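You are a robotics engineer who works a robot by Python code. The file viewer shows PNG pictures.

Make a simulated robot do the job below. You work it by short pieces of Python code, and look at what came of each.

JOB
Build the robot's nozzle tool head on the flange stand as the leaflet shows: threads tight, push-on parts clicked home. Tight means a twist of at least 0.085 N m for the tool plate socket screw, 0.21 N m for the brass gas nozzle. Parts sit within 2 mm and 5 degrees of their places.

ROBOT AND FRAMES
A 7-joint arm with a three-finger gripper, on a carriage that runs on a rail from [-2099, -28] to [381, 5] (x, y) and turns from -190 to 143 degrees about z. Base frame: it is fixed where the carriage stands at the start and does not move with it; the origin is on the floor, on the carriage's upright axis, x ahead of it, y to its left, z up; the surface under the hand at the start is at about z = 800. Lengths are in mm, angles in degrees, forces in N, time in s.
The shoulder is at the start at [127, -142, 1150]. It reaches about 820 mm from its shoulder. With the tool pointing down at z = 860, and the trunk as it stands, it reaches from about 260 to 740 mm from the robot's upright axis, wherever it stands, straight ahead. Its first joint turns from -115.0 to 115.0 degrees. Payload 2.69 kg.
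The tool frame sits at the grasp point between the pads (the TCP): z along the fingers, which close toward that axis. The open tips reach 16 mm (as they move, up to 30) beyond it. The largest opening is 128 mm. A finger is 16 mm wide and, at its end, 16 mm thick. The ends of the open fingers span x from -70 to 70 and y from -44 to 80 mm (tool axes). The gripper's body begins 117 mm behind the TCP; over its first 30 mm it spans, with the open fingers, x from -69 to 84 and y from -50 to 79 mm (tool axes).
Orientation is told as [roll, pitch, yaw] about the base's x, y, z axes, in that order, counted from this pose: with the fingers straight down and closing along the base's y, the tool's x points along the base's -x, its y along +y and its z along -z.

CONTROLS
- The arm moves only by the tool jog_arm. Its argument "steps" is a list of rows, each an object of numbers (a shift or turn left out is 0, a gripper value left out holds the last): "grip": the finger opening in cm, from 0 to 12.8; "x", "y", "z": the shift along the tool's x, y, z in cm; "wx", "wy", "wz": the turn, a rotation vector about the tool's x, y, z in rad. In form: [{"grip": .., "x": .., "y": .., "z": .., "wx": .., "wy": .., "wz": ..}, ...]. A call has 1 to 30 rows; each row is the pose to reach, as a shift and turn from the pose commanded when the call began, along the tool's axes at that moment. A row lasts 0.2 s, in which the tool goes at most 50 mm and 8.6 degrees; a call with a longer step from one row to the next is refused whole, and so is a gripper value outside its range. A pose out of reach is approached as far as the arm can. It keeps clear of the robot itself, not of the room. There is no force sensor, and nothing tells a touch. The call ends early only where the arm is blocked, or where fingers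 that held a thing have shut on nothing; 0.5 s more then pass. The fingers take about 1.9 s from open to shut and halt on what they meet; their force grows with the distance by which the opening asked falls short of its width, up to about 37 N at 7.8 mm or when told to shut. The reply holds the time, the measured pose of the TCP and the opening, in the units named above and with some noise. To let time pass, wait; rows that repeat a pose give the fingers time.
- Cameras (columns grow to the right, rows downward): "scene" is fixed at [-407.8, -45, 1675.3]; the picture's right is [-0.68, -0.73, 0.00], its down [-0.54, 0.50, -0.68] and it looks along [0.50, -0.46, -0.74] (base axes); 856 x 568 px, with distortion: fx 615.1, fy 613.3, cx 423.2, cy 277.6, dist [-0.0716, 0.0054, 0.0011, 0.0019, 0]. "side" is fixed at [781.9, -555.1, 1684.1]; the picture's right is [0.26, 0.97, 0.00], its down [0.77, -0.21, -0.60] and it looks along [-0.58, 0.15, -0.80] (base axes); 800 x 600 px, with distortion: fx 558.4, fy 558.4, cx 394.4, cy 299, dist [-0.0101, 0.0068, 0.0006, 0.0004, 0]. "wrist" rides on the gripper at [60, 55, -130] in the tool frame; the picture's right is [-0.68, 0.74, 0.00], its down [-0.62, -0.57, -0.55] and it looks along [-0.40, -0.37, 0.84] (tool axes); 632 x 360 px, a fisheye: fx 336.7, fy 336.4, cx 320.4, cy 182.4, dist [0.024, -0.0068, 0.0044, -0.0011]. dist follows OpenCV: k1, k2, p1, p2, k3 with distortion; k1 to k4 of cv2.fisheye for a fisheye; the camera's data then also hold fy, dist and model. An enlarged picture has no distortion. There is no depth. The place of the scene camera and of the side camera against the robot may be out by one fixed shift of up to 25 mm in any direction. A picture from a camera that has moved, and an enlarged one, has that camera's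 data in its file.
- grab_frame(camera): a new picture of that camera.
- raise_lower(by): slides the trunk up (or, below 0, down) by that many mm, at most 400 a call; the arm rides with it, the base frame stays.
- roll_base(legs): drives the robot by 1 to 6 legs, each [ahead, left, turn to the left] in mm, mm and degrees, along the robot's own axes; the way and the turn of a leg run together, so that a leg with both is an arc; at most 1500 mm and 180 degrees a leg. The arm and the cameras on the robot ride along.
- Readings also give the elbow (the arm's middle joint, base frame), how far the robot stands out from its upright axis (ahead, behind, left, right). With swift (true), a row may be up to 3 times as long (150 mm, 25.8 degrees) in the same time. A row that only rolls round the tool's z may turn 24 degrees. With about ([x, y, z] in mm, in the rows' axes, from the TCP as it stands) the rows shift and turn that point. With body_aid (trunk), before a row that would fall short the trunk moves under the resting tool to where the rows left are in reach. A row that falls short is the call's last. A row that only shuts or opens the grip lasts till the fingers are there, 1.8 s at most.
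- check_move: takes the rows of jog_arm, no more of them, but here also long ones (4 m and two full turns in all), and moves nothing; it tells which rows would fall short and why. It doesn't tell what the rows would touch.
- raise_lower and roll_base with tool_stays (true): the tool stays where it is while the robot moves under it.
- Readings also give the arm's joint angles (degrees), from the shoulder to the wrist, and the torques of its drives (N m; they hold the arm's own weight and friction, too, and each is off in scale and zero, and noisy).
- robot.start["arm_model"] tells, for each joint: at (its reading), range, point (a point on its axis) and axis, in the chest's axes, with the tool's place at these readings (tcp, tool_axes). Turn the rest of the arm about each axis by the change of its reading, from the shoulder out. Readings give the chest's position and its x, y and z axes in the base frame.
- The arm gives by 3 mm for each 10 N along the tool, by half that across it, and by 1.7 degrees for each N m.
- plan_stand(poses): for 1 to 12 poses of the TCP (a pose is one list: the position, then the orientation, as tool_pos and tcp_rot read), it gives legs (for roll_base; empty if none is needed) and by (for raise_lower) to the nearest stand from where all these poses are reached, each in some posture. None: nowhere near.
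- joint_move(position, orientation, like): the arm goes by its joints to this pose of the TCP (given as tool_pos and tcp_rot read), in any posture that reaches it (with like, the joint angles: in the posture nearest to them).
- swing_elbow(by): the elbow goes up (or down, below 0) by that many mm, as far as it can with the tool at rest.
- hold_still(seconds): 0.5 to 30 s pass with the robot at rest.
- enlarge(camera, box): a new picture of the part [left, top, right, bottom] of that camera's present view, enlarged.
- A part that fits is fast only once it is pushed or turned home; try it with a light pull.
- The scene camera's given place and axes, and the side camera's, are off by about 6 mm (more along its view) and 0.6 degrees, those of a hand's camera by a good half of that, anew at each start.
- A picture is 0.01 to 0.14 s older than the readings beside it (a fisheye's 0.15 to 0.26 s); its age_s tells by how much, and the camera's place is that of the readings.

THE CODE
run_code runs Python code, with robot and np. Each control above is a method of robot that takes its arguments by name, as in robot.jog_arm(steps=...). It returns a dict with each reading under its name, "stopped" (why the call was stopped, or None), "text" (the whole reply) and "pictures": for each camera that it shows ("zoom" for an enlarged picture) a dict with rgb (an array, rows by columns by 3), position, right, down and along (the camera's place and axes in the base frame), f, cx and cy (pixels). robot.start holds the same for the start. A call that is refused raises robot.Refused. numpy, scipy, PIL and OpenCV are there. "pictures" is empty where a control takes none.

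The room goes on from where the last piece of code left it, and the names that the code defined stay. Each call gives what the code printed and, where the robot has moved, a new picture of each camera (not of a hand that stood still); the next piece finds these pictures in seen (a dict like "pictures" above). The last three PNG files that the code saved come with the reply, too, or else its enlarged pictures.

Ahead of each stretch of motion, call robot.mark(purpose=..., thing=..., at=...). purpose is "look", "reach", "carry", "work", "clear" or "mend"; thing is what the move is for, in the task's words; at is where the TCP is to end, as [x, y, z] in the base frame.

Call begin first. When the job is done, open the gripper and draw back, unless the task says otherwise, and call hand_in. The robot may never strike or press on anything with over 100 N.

Request:
begin()

```text
The code runs in /workdir/runs/start0.
time: 0.0
tool_pos: [255.2, -400.9, 1108.9]
tcp_rot: [0.1, 0.1, 0.1]
opening: 127.7
joint angles: [64.7, -1.1, 5.4, 108.6, -22.0, 77.9, -85.5]
joint torques: [0.16, 0.04, -8.26, -6.22, -0.02, 0.01, -0.06]
elbow: [153.0, -198.5, 1451.7]
trunk travel left (down, up): [-787.0, 203.0]
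robot x, y, heading: [0.7, 2.4, -0.2]
stands out: [592.0, 2311.0, 220.0, 452.0]
chest position: [-0.5, -0.3, 1169.8]
chest axes: [[1.0, 0.0, 0.0], [0.0, 1.0, 0.0], [0.0, 0.0, 1.0]]
at 0 s; pictures: scene, wrist, side
```

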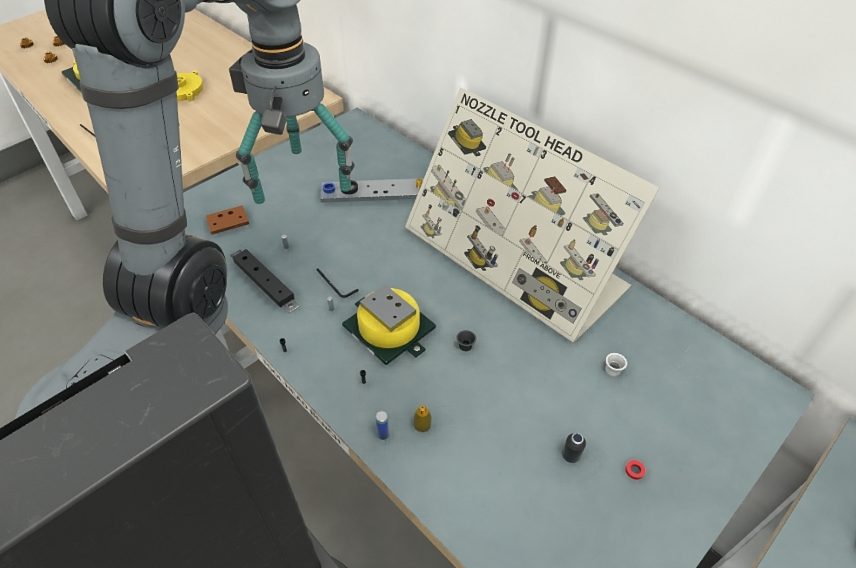

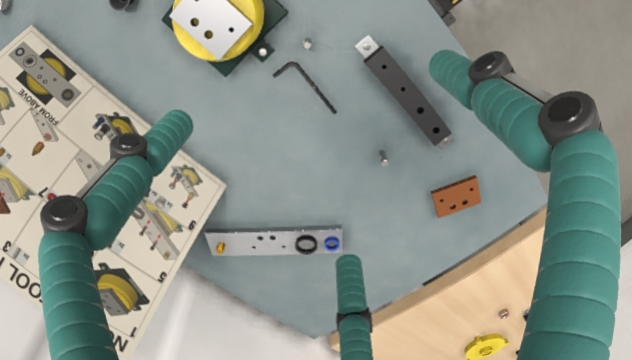

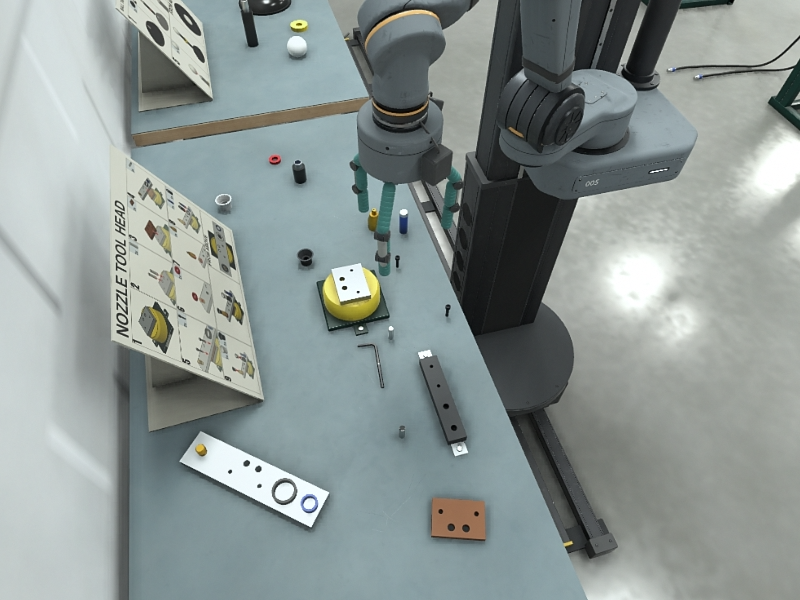

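```python
from PIL import Image
import cv2, json
print({k:v for k,v in robot.start.items() if k not in('pictures',)})
r=robot.enlarge(camera="scene", box=[400,80,670,350])
z=r['pictures']['zoom']; print(z['rgb'].shape, {k:v for k,v in z.items() if k!='rgb'})
```

```text
{'stopped': None, 'text': 'time: 0.0\ntool_pos: [255.2, -400.9, 1108.9]\ntcp_rot: [0.1, 0.1, 0.1]\nopening: 127.7\njoint angles: [64.7, -1.1, 5.4, 108.6, -22.0, 77.9, -85.5]\njoint torques: [0.16, 0.04, -8.26, -6.22, -0.02, 0.01, -0.06]\nelbow: [153.0, -198.5, 1451.7]\ntrunk travel left (down, up): [-787.0, 203.0]\nrobot x, y, heading: [0.7, 2.4, -0.2]\nstands out: [592.0, 2311.0, 220.0, 452.0]\nchest position: [-0.5, -0.3, 1169.8]\nchest axes: [[1.0, 0.0, 0.0], [0.0, 1.0, 0.0], [0.0, 0.0, 1.0]]', 'time': 0.0, 'tool_pos': [255.2, -400.9, 1108.9], 'tcp_rot': [0.1, 0.1, 0.1], 'opening': 127.7, 'joint angles': [64.7, -1.1, 5.4, 108.6, -22.0, 77.9, -85.5], 'joint torques': [0.16, 0.04, -8.26, -6.22, -0.02, 0.01, -0.06], 'elbow': [153.0, -198.5, 1451.7], 'trunk travel left (down, up)': [-787.0, 203.0], 'robot x, y, heading': [0.7, 2.4, -0.2], 'stands out': [592.0, 2311.0, 220.0, 452.0], 'chest position': [-0.5, -0.3, 1169.8], 'chest axes': [[1.0, 0.0, 0.0], [0.0, 1.0, 0.0], [0.0, 0.0, 1.0]], 'arm_model': {'at': [64.65, -1.13, 5.42, 108.64, -22.01, 77.88, -85.53], 'range': [[-112.0, 112.0], [-135.0, 135.0], [-18.0, 155.0], [2.0, 147.0], [-164.0, 164.0], [-164.0, 164.0], [-172.0, 172.0]], 'point': [[60.0, 0.0, -100.0], [127.2, -141.9, -20.0], [127.2, -141.9, 0.0], [154.9, -197.4, 282.6], [191.6, -271.2, 284.3], [256.2, -400.8, 219.7], [256.2, -400.8, 149.7]], 'axis': [[0.0, 0.0, -1.0], [0.0, 0.0, -1.0], [0.8951, 0.4458, 0.0], [0.8951, 0.4458, 0.0], [0.4071, -0.8174, -0.4076], [0.8633, 0.0675, -0.5002], [0.0, 0.0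, -1.0]], 'slides': [False, False, False, False, False, False, False], 'tcp': [256.1, -400.8, -60.3], 'tool_axes': [[-1.0, 0.0001, 0.0], [0.0001, 1.0, 0.0], [0.0, 0.0, -1.0]]}}
(569, 856, 3) {'position': array([-407.8,  -45. , 1675.3]), 'right': array([-0.6814, -0.7319,  0.    ]), 'down': array([-0.5385,  0.5013, -0.6773]), 'along': array([ 0.4957, -0.4615, -0.7357]), 'f': 1269.9, 'cx': 193.0, 'cy': 417.1, 'age_s': 0.1}
at 0 s; pictures: 002_zoom.png
```

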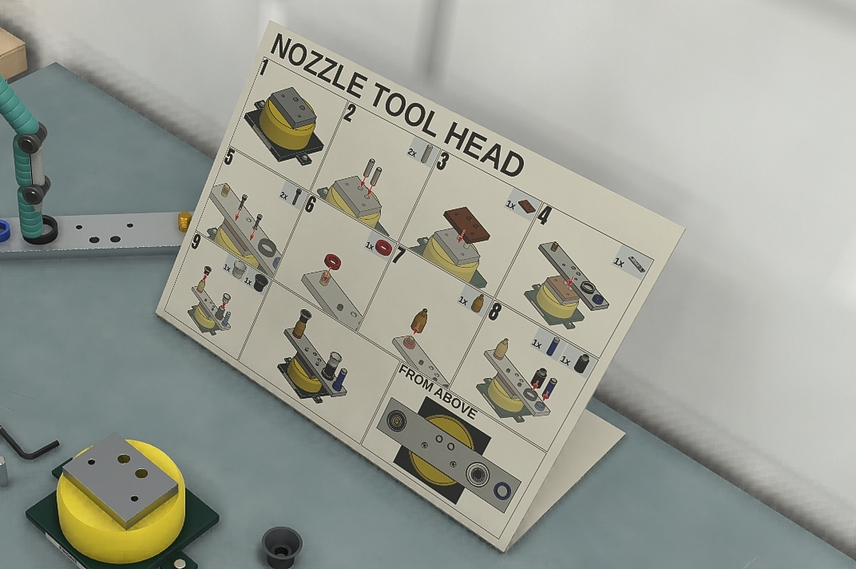

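```python
def zoom(cam, box, name=None):
    r=robot.enlarge(camera=cam, box=[int(b) for b in box]); z=r['pictures']['zoom']
    if name: Image.fromarray(z['rgb']).save(name)
    return z
zs=[zoom('scene',b) for b in ([430,100,560,190],[520,130,660,240],[400,160,530,250])]
```

```text
at 0 s; pictures: 003_zoom.png, 004_zoom.png, 005_zoom.png
```

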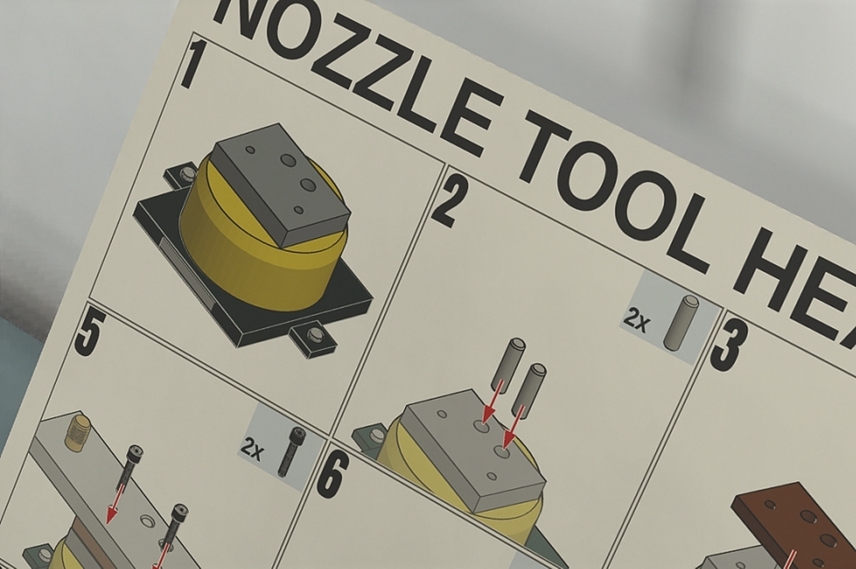

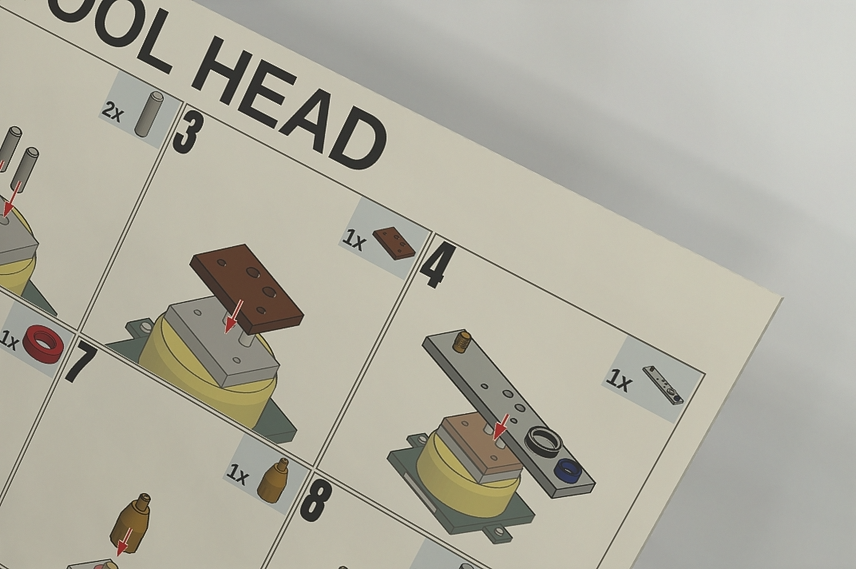

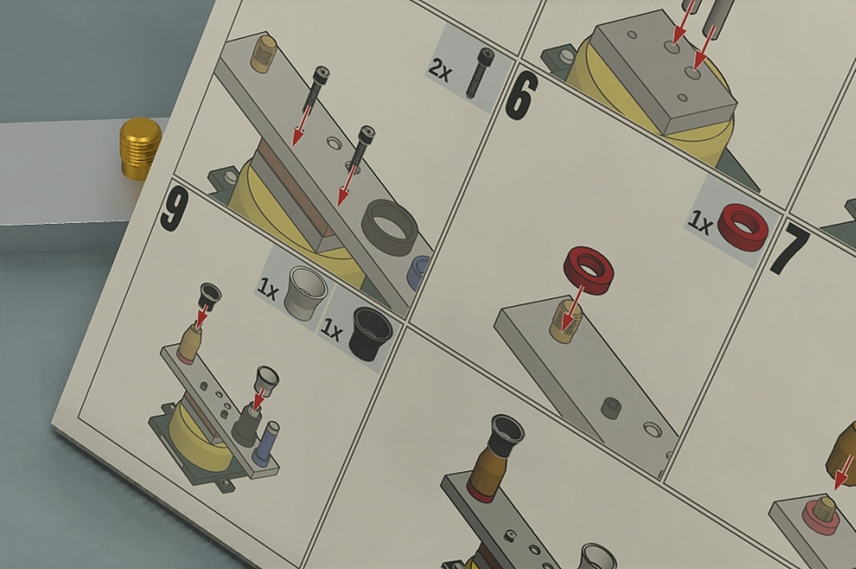

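```python
zs=[zoom('scene',b) for b in ([490,200,630,290],[405,195,535,285],[490,245,620,335])]
```

```text
at 0 s; pictures: 006_zoom.png, 007_zoom.png, 008_zoom.png
```

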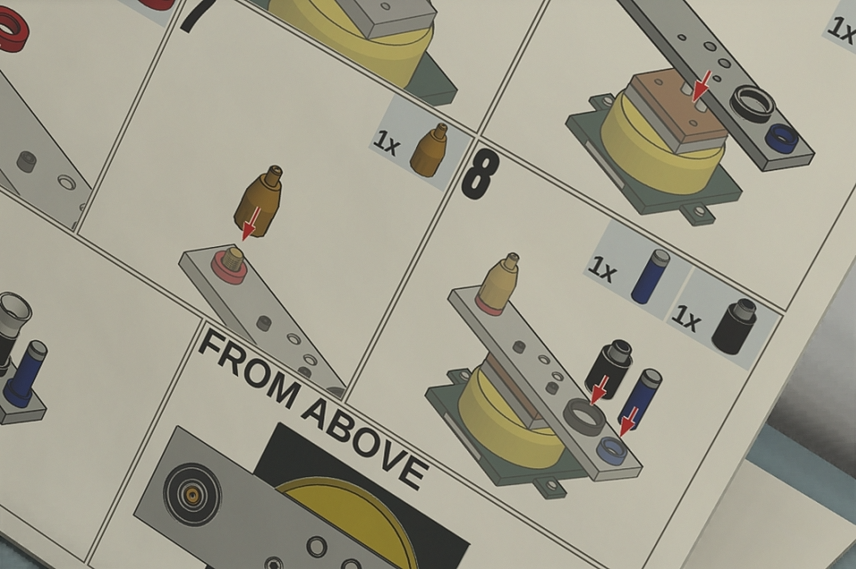

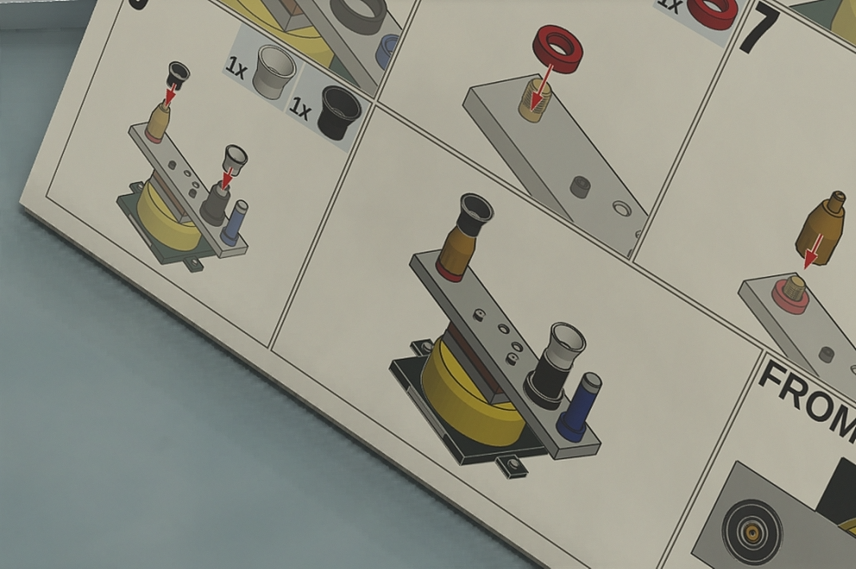

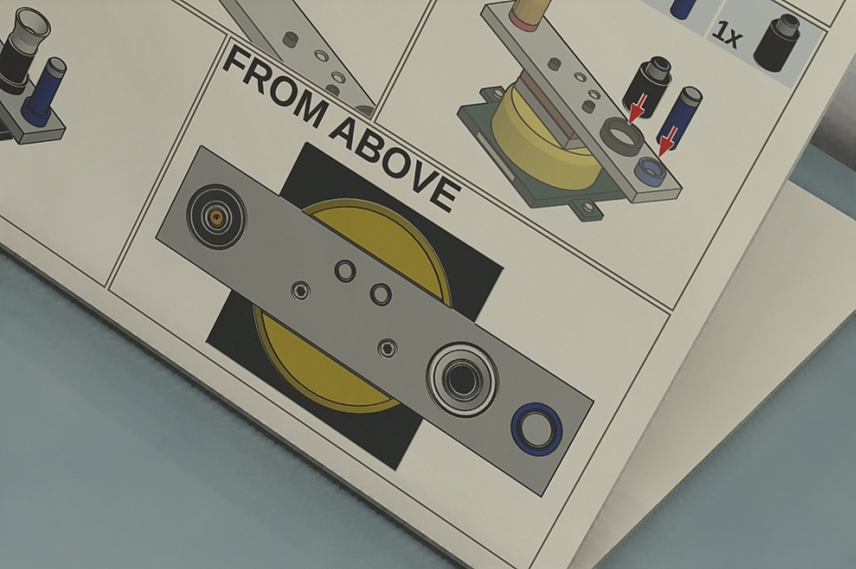

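```python
zs=[zoom('scene',b) for b in ([310,265,460,365],[260,320,440,445],[190,190,370,320])]
```

```text
at 0 s; pictures: 009_zoom.png, 010_zoom.png, 011_zoom.png
```

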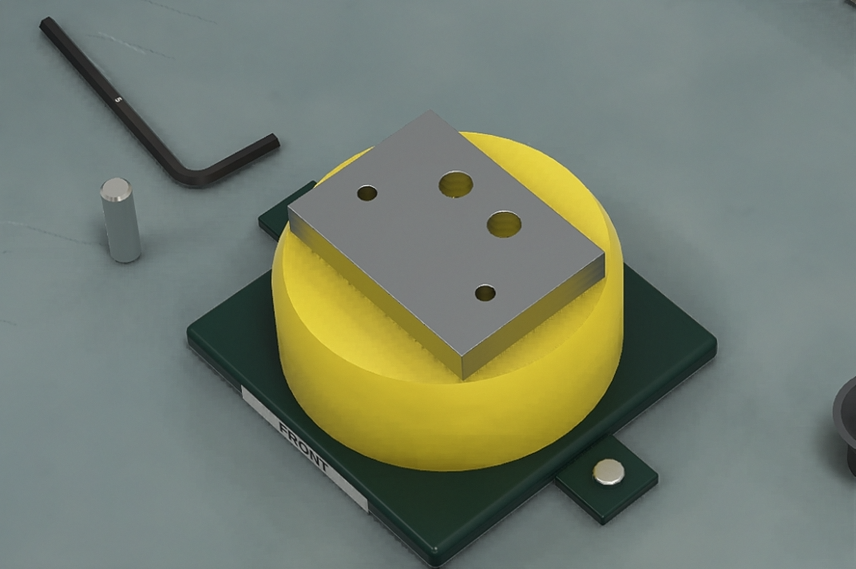

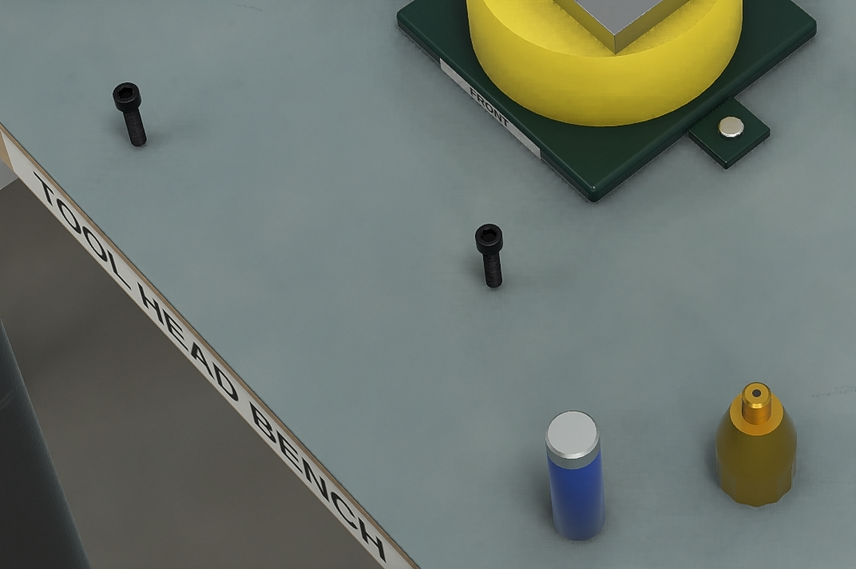

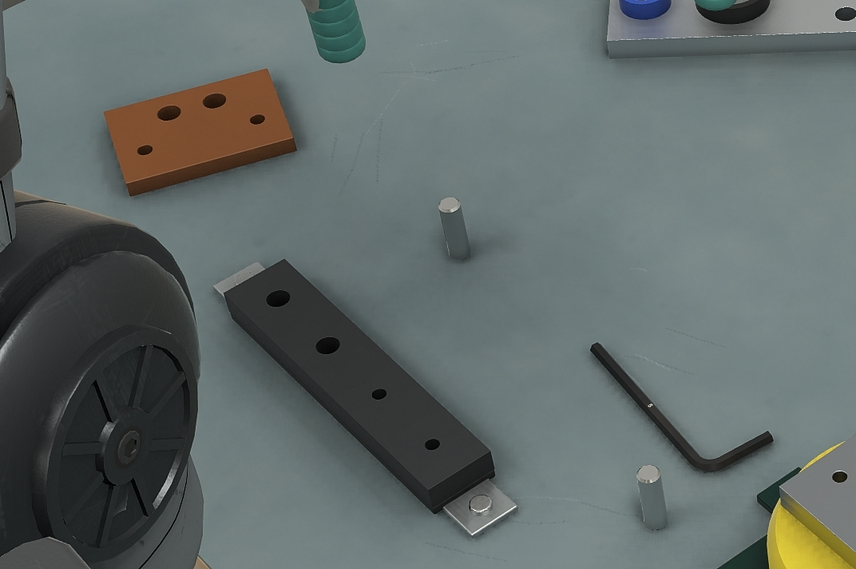

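```python
zs=[zoom('side',b) for b in ([290,235,430,340],[350,290,500,460],[170,410,340,540])]
```

```text
at 0 s; pictures: 012_zoom.png, 013_zoom.png, 014_zoom.png
```

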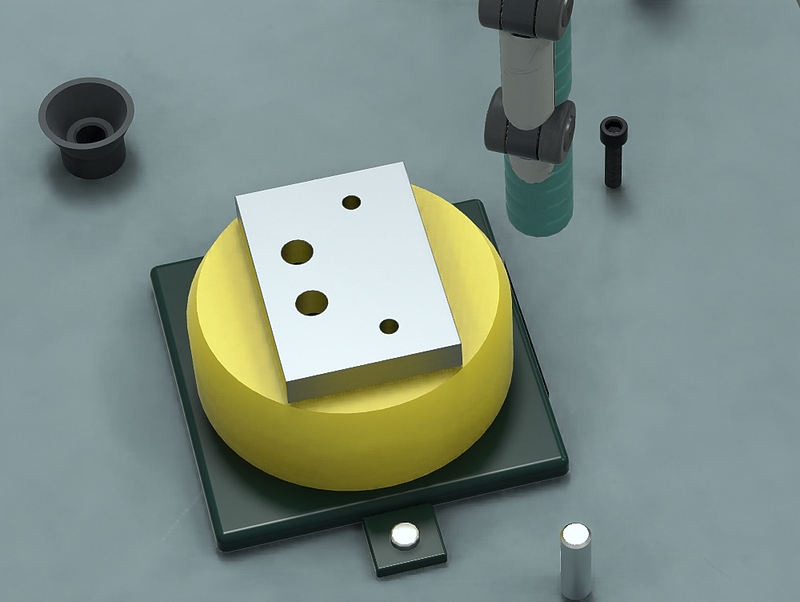

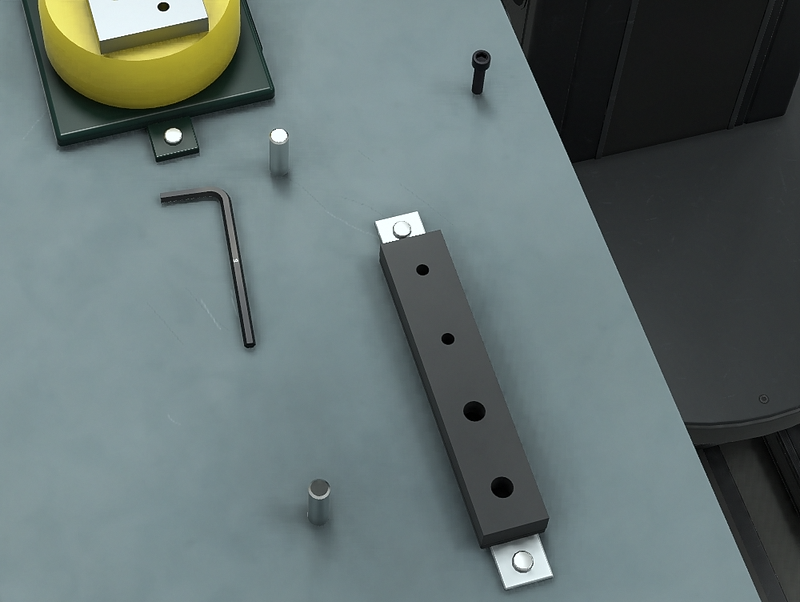

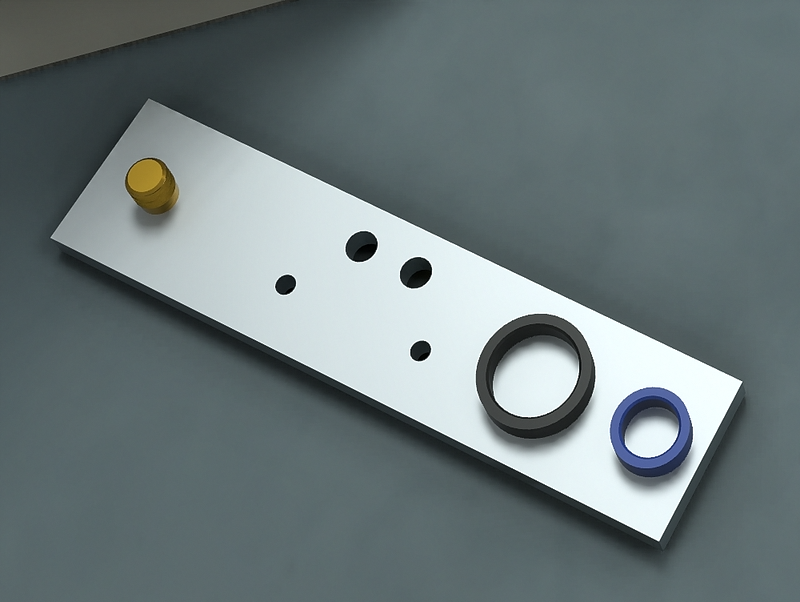

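```python
zs=[zoom('scene',b) for b in ([530,340,680,490],[220,60,380,220])]
zs=[zoom('side',b) for b in ([330,130,490,290],)]
```

```text
at 0 s; pictures: 015_zoom.png, 016_zoom.png, 017_zoom.png
```

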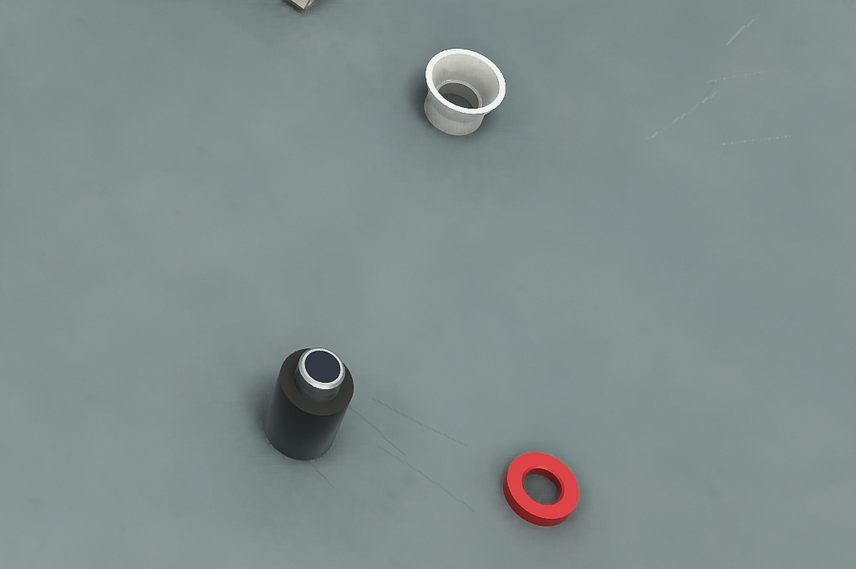

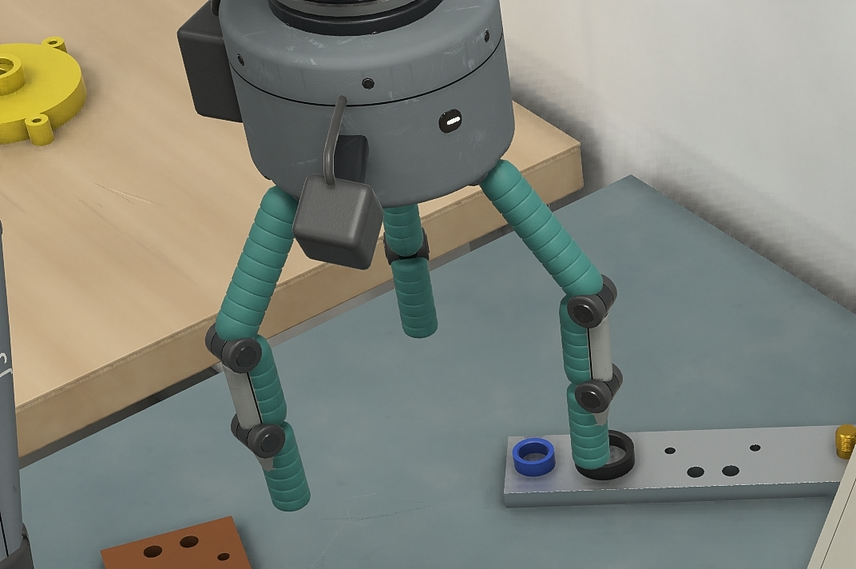

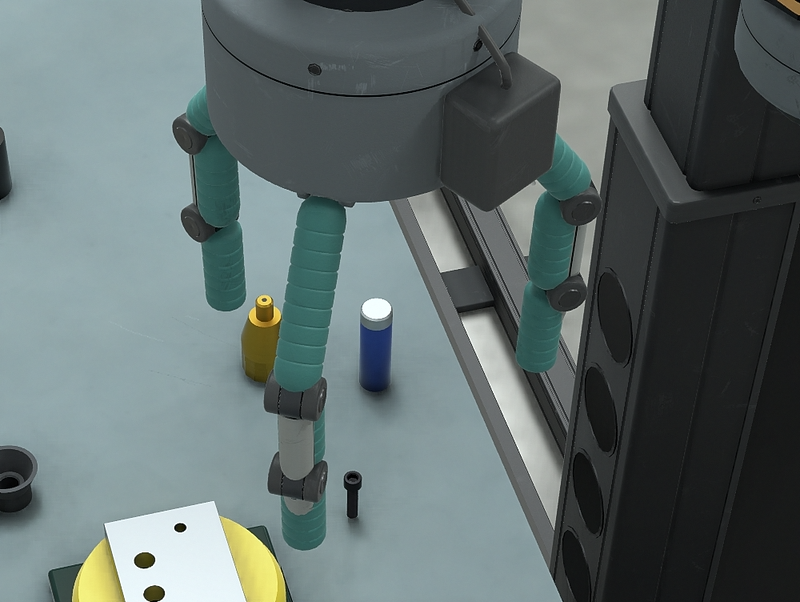

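```python
def meta(z): return {k:v for k,v in z.items() if k!='rgb'}
for c in ('scene','side','wrist'):
    print(c, meta(robot.start['pictures'][c]))
zs=[zoom('wrist',b) for b in ([160,0,300,80],[200,205,350,285],[350,30,500,230])]
for z in zs: print(z['rgb'].shape, meta(z))
r=robot.grab_frame(camera='wrist'); print(r['text']); print(r.keys())
```

```text
scene {'position': array([-407.8,  -45. , 1675.3]), 'right': array([-0.6814, -0.7319,  0.    ]), 'down': array([-0.5385,  0.5013, -0.6773]), 'along': array([ 0.4957, -0.4615, -0.7357]), 'f': 615.1, 'cx': 423.2, 'cy': 277.6, 'fy': 613.3, 'dist': array([-0.0716,  0.0054,  0.0011,  0.0019,  0.    ]), 'model': 'radial', 'age_s': 0.1}
side {'position': array([ 781.9, -555.1, 1684.1]), 'right': array([0.2568, 0.9665, 0.    ]), 'down': array([ 0.7745, -0.2058, -0.5981]), 'along': array([-0.5781,  0.1536, -0.8014]), 'f': 558.4, 'cx': 394.4, 'cy': 299.0, 'fy': 558.4, 'dist': array([-0.0101,  0.0068,  0.0006,  0.0004,  0.    ]), 'model': 'radial', 'age_s': 0.064}
wrist {'position': array([ 196.3, -345.5, 1238.4]), 'right': array([ 6.768e-01,  7.362e-01, -3.000e-04]), 'down': array([ 0.6154, -0.5654,  0.5491]), 'along': array([ 0.404 , -0.3718, -0.8357]), 'f': 336.7, 'cx': 320.4, 'cy': 182.4, 'fy': 336.4, 'dist': array([ 0.024 , -0.0068,  0.0044, -0.0011]), 'model': 'fisheye', 'age_s': 0.161}
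(632, 632, 3) {'position': array([ 196.3, -345.5, 1238.4]), 'right': array([ 6.768e-01,  7.362e-01, -3.000e-04]), 'down': array([ 0.6154, -0.5654,  0.5491]), 'along': array([ 0.404 , -0.3718, -0.8357]), 'f': 1240.9, 'cx': 709.4, 'cy': 914.3, 'age_s': 0.161}
(632, 632, 3) {'position': array([ 196.3, -345.5, 1238.4]), 'right': array([ 6.768e-01,  7.362e-01, -3.000e-04]), 'down': array([ 0.6154, -0.5654,  0.5491]), 'along': array([ 0.404 , -0.3718, -0.8357]), 'f': 1330.8, 'cx': 511.2, 'cy': 53.0, 'age_s': 0.161}
(632, 632, 3) {'position': array([ 196.3, -345.5, 1238.4]), 'right': array([ 6.768e-01,  7.362e-01, -3.000e-04]), 'down': array([ 0.6154, -0.5654,  0.5491]), 'along': array([ 0.404 , -0.3718, -0.8357]), 'f': 911.5, 'cx': -12.6, 'cy': 489.3, 'age_s': 0.161}
taken
dict_keys(['stopped', 'text', 'taken', 'pictures'])
at 0 s; pictures: 018_zoom.png, 019_zoom.png, 020_zoom.png
```

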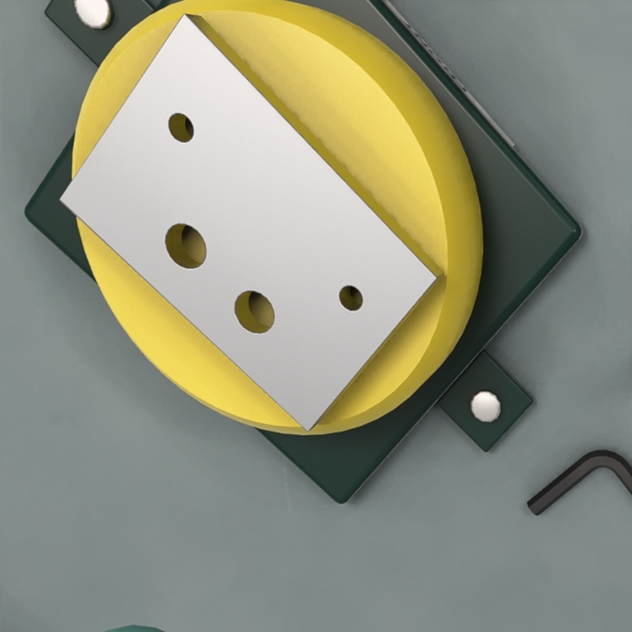

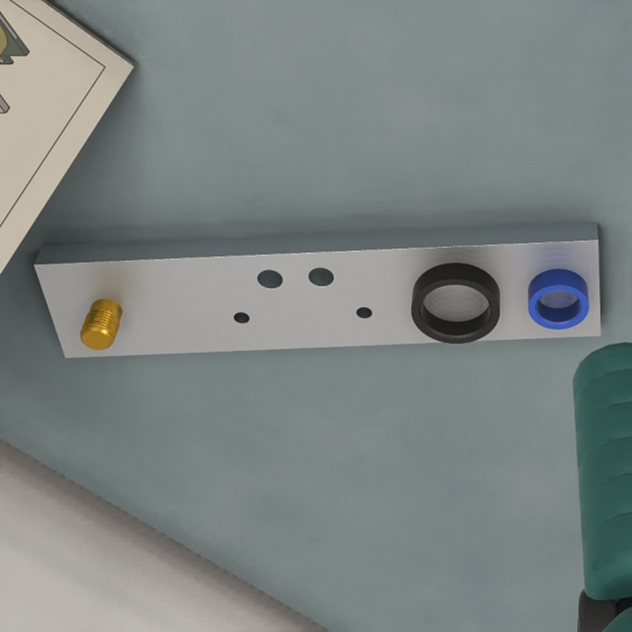

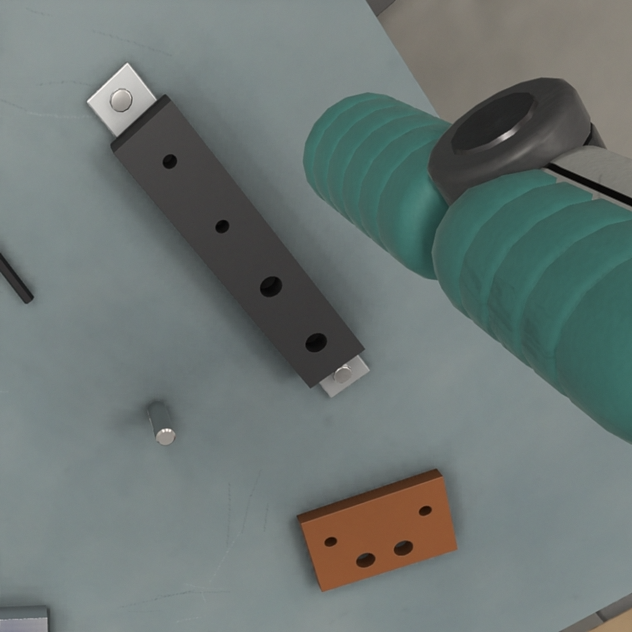

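```python
lib = r'''
import numpy as np, cv2
from PIL import Image
from scipy.spatial.transform import Rotation as Rot
from scipy.optimize import least_squares
from scipy import ndimage as ndi
np.set_printoptions(precision=2, suppress=True, linewidth=160)
A=lambda *a: np.array(a,float)
R0=np.diag([-1.,1,-1])
def rpy2R(rpy): return Rot.from_euler('xyz',rpy,degrees=True).as_matrix()@R0
def R2rpy(R): return Rot.from_matrix(R@R0).as_euler('xyz',degrees=True)
def camR(z):
    M=np.stack([z['right'],z['down'],z['along']],1); U,_,V=np.linalg.svd(M); return U@V
def nrm(z,px):
    px=np.asarray(px,float); return (px-[z['cx'],z['cy']])/z['f']
def rawpx(cam,uv):
    c=robot.start['pictures'][cam]; u,v=uv; d=c['dist']
    if c['model']=='fisheye':
        r=np.hypot(u,v); t=np.arctan(r); td=t*(1+d[0]*t**2+d[1]*t**4+d[2]*t**6+d[3]*t**8); s=td/max(r,1e-9); x,y=u*s,v*s
    else:
        r2=u*u+v*v; k=1+d[0]*r2+d[1]*r2*r2
        x=u*k+2*d[2]*u*v+d[3]*(r2+2*u*u); y=v*k+d[2]*(r2+2*v*v)+2*d[3]*u*v
    return A(c['f']*x+c['cx'], c['fy']*y+c['cy'])
def zoom(cam, box, name=None):
    r=robot.enlarge(camera=cam, box=[int(round(b)) for b in box]); z=r['pictures']['zoom']; z['cam']=cam
    if name: Image.fromarray(z['rgb']).save(name)
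    return z
'''
exec(lib)
Z={}
Z['sc_stand']=zoom('scene',[310,265,460,365]); Z['sc_scr']=zoom('scene',[260,320,440,445]); Z['sc_rack']=zoom('scene',[190,190,370,320]); Z['sc_grip']=zoom('scene',[220,60,380,220]); Z['sc_far']=zoom('scene',[530,340,680,490])
Z['sd_stand']=zoom('side',[290,235,430,340]); Z['sd_rack']=zoom('side',[350,290,500,460]); Z['sd_plate']=zoom('side',[170,410,340,540]); Z['sd_grip']=zoom('side',[330,130,490,290])
Z['w_stand']=zoom('wrist',[160,0,300,80]); Z['w_plate']=zoom('wrist',[200,205,350,285]); Z['w_rack']=zoom('wrist',[350,30,500,230])
Z['sd_sp']=zoom('side',[390,470,525,570]); Z['sd_far']=zoom('side',[195,130,330,230])
Z['w_pin']=zoom('wrist',[260,10,365,115])
for k,z in Z.items(): print(k,z['f'],z['cx'],z['cy'],z['position'])
```

```text
sc_stand 3474.1 645.3 71.5 [-407.8  -45.  1675.3]
sc_scr 2750.1 759.7 -190.1 [-407.8  -45.  1675.3]
sc_rack 2646.4 1051.5 383.7 [-407.8  -45.  1675.3]
sc_grip 2122.4 860.5 768.2 [-407.8  -45.  1675.3]
sc_far 2268.1 -251.2 -231.3 [-407.8  -45.  1675.3]
sd_stand 3189.0 596.4 366.5 [ 781.9 -555.1 1684.1]
sd_rack 1975.1 291.7 31.7 [ 781.9 -555.1 1684.1]
sd_plate 2573.8 1043.9 -511.7 [ 781.9 -555.1 1684.1]
sd_grip 2096.0 341.3 635.3 [ 781.9 -555.1 1684.1]
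w_stand 1240.9 709.4 914.3 [ 196.3 -345.5 1238.4]
w_plate 1330.8 511.2 53.0 [ 196.3 -345.5 1238.4]
w_rack 911.5 -12.6 489.3 [ 196.3 -345.5 1238.4]
sd_sp 3302.6 26.5 -1007.5 [ 781.9 -555.1 1684.1]
sd_far 3296.6 1180.1 1004.9 [ 781.9 -555.1 1684.1]
w_pin 1744.3 361.8 985.6 [ 196.3 -345.5 1238.4]
at 0 s; pictures: 034_zoom.png, 035_zoom.png, 036_zoom.png
```

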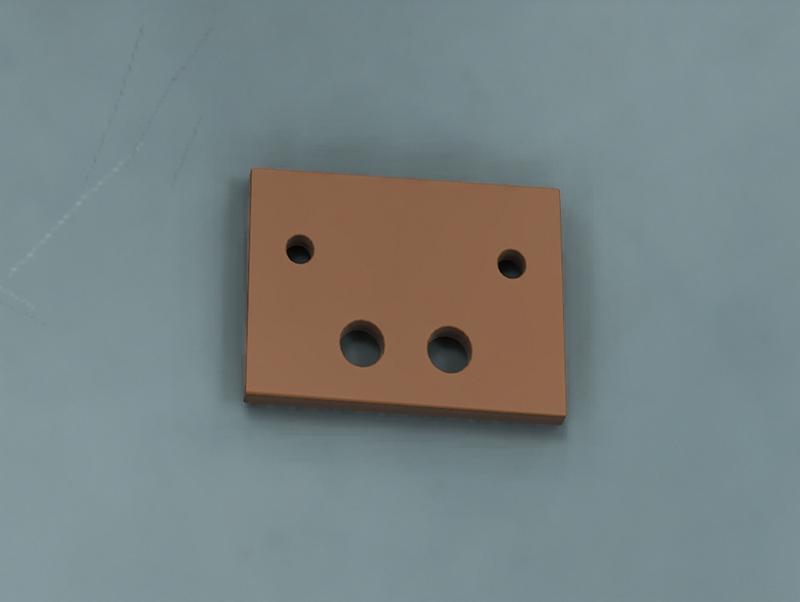

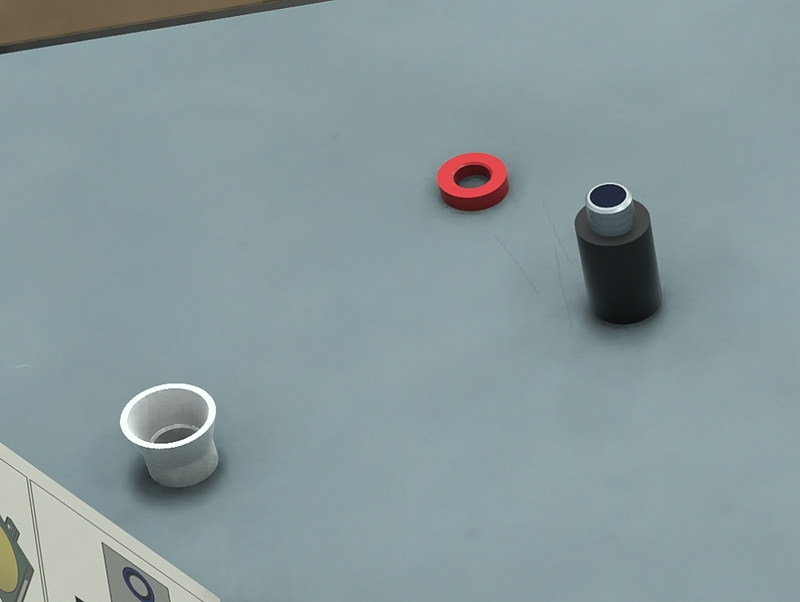

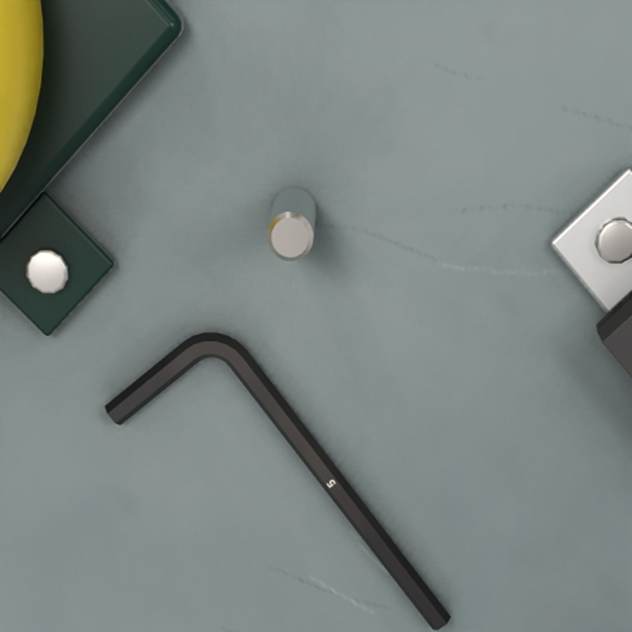

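```python
obs=[]
def ob(n,**kw):
    for k,p in kw.items(): obs.append((n,Z[k],A(*p)))
ob('S1',sc_stand=(367,193),sd_stand=(389,326),w_stand=(351,298))
ob('D1',sc_stand=(456,185),sd_stand=(311.5,303),w_stand=(254,312))
ob('D2',sc_stand=(504,224),sd_stand=(297,252),w_stand=(186,245))
ob('S2',sc_stand=(485,293),sd_stand=(351.5,202),w_stand=(181,127))
ob('c1',sc_stand=(431,110),sd_stand=(286,381),w_stand=(308,430))
ob('c2',sc_stand=(288,206),sd_stand=(461,343),w_stand=(437,279))
ob('c3',sc_stand=(462,357),sd_stand=(403,162),w_stand=(185,14))
ob('c4',sc_stand=(605,254),sd_stand=(236,196),w_stand=(60,199))
for i,(a,b,c) in enumerate(zip([(278,298),(327.5,345),(379,394),(432,444)],[(502,487),(474,411),(447.5,339),(422.5,269.5)],[(316,342.5),(271,286),(222,226.5),(169.5,161.5)])): ob('rack%d'%i,sc_rack=a,sd_rack=b,w_rack=c)
for i,(a,b,c) in enumerate(zip([(145,150),(169,113),(214.5,101),(257.5,119)],[(511.5,264),(449.5,349.5),(362,343),(300,249)],[(425.5,510.5),(403.5,547.5),(365.5,560),(330.5,541.5)])): ob('sp%d'%i,sc_rack=a,sd_sp=b,w_rack=c)
for i,(a,b,c) in enumerate(zip([(670,451),(695.5,472),(731,470.5),(755,448)],[(420.5,350.5),(416,272.5),(361.5,246.5),(285.5,284.5)],[(364,312.5),(321,277),(270,279),(241.5,317.5)])): ob('pl%d'%i,sc_grip=a,sd_plate=b,w_plate=c)
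ob('pinA',sc_stand=(117,187),sd_stand=(576,533),w_pin=(291.5,237))
ob('pinB',sc_rack=(449.5,203.5),sd_rack=(319,487.5),w_rack=(166,437))
ob('ring',sc_far=(542,485),sd_far=(472.5,175)); ob('blk',sc_far=(322,366),sd_far=(608.5,195)); ob('wcap',sc_far=(465.5,81),sd_far=(168,415))
ob('scrA',sc_scr=(489,233),sd_stand=(614,125)); ob('scrB',sc_scr=(126,92),sd_rack=(481,57))
ob('blue',sc_scr=(572.5,433),sd_grip=(376.5,309)); ob('noz',sc_scr=(756.5,393),sd_grip=(264.5,301))
names=sorted({o[0] for o in obs})
def tri(os_):
    M=np.zeros((3,3));b=np.zeros(3)
    for o,d in os_:
        d=d/np.linalg.norm(d);Pm=np.eye(3)-np.outer(d,d);M+=Pm;b+=Pm@o
    return np.linalg.solve(M,b)
P0={n:tri([(z['position'],camR(z)@np.append(nrm(z,p),1)) for m,z,p in obs if m==n]) for n in names}
ci={'scene':0,'side':1,'wrist':2}
def res(x):
    C=x[:18].reshape(3,6); sh=x[18:21]; P=x[21:].reshape(-1,3); r=[]
    for n,z,p in obs:
        c=C[ci[z['cam']]]; R=camR(z)@Rot.from_rotvec(np.radians(c[3:])).as_matrix(); o=z['position']+c[:3]
        q=R.T@(P[names.index(n)]-o); r+=list((q[:2]/q[2]-nrm(z,p))*z['f']/0.7)
    r+=list(C[0,:3]/15)+list(C[1,:3]/15)+list(sh/12)+list(C[2,:3]/2)+list(C[:2,3:].ravel()/0.4)+list(C[2,3:]/0.25)
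    for g in (['S1','S2','D1','D2','c1','c2','c3','c4'],['rack0','rack1','rack2','rack3'],['pinA','pinB'],['scrA','scrB'],['sp0','sp1','sp2','sp3'],['pl0','pl1','pl2','pl3']):
        zz=np.array([P[names.index(n),2] for n in g]); r+=list((zz-zz.mean())/0.1)
    return np.array(r)
s=least_squares(res,np.r_[np.zeros(21),np.array([P0[n] for n in names]).ravel()])
print(s.x[:18].reshape(3,6), np.sqrt(np.mean(s.fun**2)))
P1=dict(zip(names,s.x[21:].reshape(-1,3)))
for n in names: print(n,P1[n],P0[n])
```

```text
[[ 7.83 10.27 -3.48  0.02  0.19 -0.22]
 [ 7.6   6.7  -1.01  0.03  0.19 -0.16]
 [-0.27 -0.3   0.08 -0.11  0.15  0.11]] 0.40038823370924775
D1 [ 148.55 -470.89  861.57] [ 144.43 -477.17  862.97]
D2 [ 126.48 -471.06  861.6 ] [ 122.34 -477.39  862.97]
S1 [ 164.42 -448.53  861.61] [ 160.38 -454.67  863.66]
S2 [ 110.13 -449.2   861.61] [ 106.   -455.45  863.08]
blk [-239.39 -498.9   853.86] [-245.36 -507.63  856.06]
blue [ -18.39 -310.13  858.99] [ -23.8  -319.3   861.44]
c1 [ 177.54 -485.22  861.56] [ 173.42 -491.51  862.99]
c2 [ 177.14 -427.59  861.58] [ 173.1  -433.66  863.87]
c3 [  97.08 -428.57  861.51] [  92.87 -434.85  862.56]
c4 [  97.63 -486.14  861.52] [  93.17 -492.62  862.05]
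noz [ -46.24 -367.67  853.07] [ -51.77 -376.71  855.53]
pinA [ 239.9  -405.55  833.84] [ 235.67 -411.61  837.23]
pinB [ 431.96 -436.83  833.81] [ 426.65 -442.57  837.74]
pl0 [ 459.82 -674.41  813.49] [ 455.22 -680.29  815.71]
pl1 [ 432.64 -672.81  813.5 ] [ 428.14 -678.76  815.7 ]
pl2 [ 418.63 -689.95  813.49] [ 414.19 -696.08  815.46]
pl3 [ 425.43 -716.33  813.48] [ 421.04 -722.47  815.25]
rack0 [ 447.33 -352.32  818.72] [ 441.5  -358.46  823.81]
rack1 [ 407.11 -352.78  818.71] [ 401.61 -358.93  823.69]
rack2 [ 367.02 -353.44  818.69] [ 361.93 -359.61  823.31]
rack3 [ 326.83 -353.93  818.71] [ 322.   -360.08  823.4 ]
ring [-322.73 -547.79  807.87] [-328.75 -556.4   810.03]
scrA [  76.19 -349.05  833.87] [  70.78 -358.22  836.91]
scrB [ 218.77 -288.74  833.83] [ 213.51 -298.2   836.93]
sp0 [ 585.07 -361.71  810.7 ] [ 578.4  -367.79  815.52]
sp1 [ 600.81 -383.98  810.7 ] [ 594.14 -389.92  815.26]
sp2 [ 593.68 -404.9   810.7 ] [ 587.17 -410.79  815.2 ]
sp3 [ 567.67 -413.07  810.72] [ 561.32 -418.94  815.33]
wcap [-191.17 -676.19  825.38] [-197.35 -684.65  827.95]
at 0 s; pictures: none, as the robot has not moved
```

```python
lib2=r'''
CAL={'scene':np.zeros(6),'side':np.zeros(6),'wrist':np.zeros(6)}
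def campose(z):
    if 'pose' in z: return z['pose']
    c=CAL[z['cam']]; R=camR(z)
    if z['cam']=='wrist': return z['position']+R@c[:3], R@Rot.from_rotvec(np.radians(c[3:])).as_matrix()
    return z['position']+c[:3], R@Rot.from_rotvec(np.radians(c[3:])).as_matrix()
def proj(z,P):
    o,R=campose(z); q=(np.asarray(P,float)-o)@R
    return q[...,:2]/q[...,2:]*z['f']+[z['cx'],z['cy']]
def ray(z,px):
    o,R=campose(z); d=R@np.append(nrm(z,px),1); return o,d/np.linalg.norm(d)
def onz(z,px,h):
    o,d=ray(z,px); return o+d*(h-o[2])/d[2]
SZ={'scene':(856,568),'side':(800,600),'wrist':(632,360)}
def cur(cam):
    if cam!='wrist': z=dict(robot.start['pictures'][cam])
    else: z=dict(robot.grab_frame(camera='wrist')['pictures']['wrist'])
    z['cam']=cam; return z
def zat(cam,P,mag=6,name=None,c=None):
    z=c or cur(cam); o,R=campose(z); q=(np.asarray(P,float)-o)@R; p=rawpx(cam,q[:2]/q[2]); W,H=SZ[cam]
    if not(0<p[0]<W and 0<p[1]<H) or q[2]<0: return None
    w,h=W/mag/2,H/mag/2
    if cam=='wrist': h=min(w,H/2)
    p=np.clip(p,[w,h],[W-w,H-h])
    return zoom(cam,[p[0]-w,p[1]-h,p[0]+w,p[1]+h],name)
def circ(c,r,n=72,R=None,a0=0,a1=360):
    t=np.radians(np.linspace(a0,a1,n,endpoint=(a1-a0<360))); d=np.stack([np.cos(t),np.sin(t),0*t],1)*r
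    if R is not None: d=d@R.T
    return np.asarray(c,float)+d
def crop(z,P,half,out=480,draw=(),gain=None,pts=()):
    o,R=campose(z); P=np.asarray(P,float); p=proj(z,P); hp=half*z['f']/((P-o)@R[:,2]); s=out/(2*hp)
    M=np.array([[s,0,out/2-s*p[0]],[0,s,out/2-s*p[1]]])
    im=z['rgb']
    if gain: im=(255*(im/255.)**gain).astype(np.uint8)
    im=cv2.warpAffine(np.ascontiguousarray(im),M,(out,out),flags=cv2.INTER_CUBIC)
    for D in draw:
        for q in np.atleast_2d(proj(z,D))@M[:,:2].T+M[:,2]: cv2.circle(im,tuple(int(v) for v in np.round(q*16)),14,(255,0,255),-1,cv2.LINE_AA,4)
    for D in pts:
        for q in np.atleast_2d(D)@M[:,:2].T+M[:,2]: cv2.circle(im,tuple(int(v) for v in np.round(q*16)),14,(0,255,0),-1,cv2.LINE_AA,4)
    return im
def sheet(ims,name,cols=3):
    ims=[i for i in ims if i is not None]
    while len(ims)%cols: ims.append(np.zeros_like(ims[0]))
    Image.fromarray(np.vstack([np.hstack(ims[i:i+cols]) for i in range(0,len(ims),cols)])).save(name)
'''
exec(lib2)
C=s.x[:18].reshape(3,6); CAL['scene']=C[0].copy(); CAL['side']=C[1].copy(); CAL['wrist'][3:]=C[2,3:]; CAL['wrist'][:3]=camR(Z['w_pin']).T@C[2,:3]
TZ=801.7
ims=[]
for n,r,h in (('pinA',5,30),('pinB',5,30)):
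    for cam in ('scene','side','wrist'):
        P=P1[n]; z=zat(cam,P-[0,0,16]); Z[cam+'_'+n]=z
        ims.append(crop(z,P-[0,0,16],20,draw=[circ(P,4,16),circ(P-[0,0,1],5,16),circ([P[0],P[1],TZ+1],5,16)]))
sheet(ims,'a.png')
ims=[]
for n in ('scrA','scrB'):
    for cam in ('scene','side'):
        P=P1[n]; z=zat(cam,P-[0,0,16]); Z[cam+'_'+n]=z
        ims.append(crop(z,P-[0,0,16],20,gain=0.5,draw=[circ(P,5,16),circ(P-[0,0,6],5,16),circ([P[0],P[1],TZ+.5],3,16)]))
sheet(ims,'b.png',2)
ims=[]
for n,r in (('D1',5.2),('S1',3.1)):
    for cam in ('scene','side','wrist'):
        P=P1[n]; z=zat(cam,P); Z[cam+'_'+n]=z
        ims.append(crop(z,P,10,gain=0.7,draw=[circ(P,r,16)]))
sheet(ims,'c.png')
```

```text
at 0 s; pictures: a.png, b.png, c.png
```

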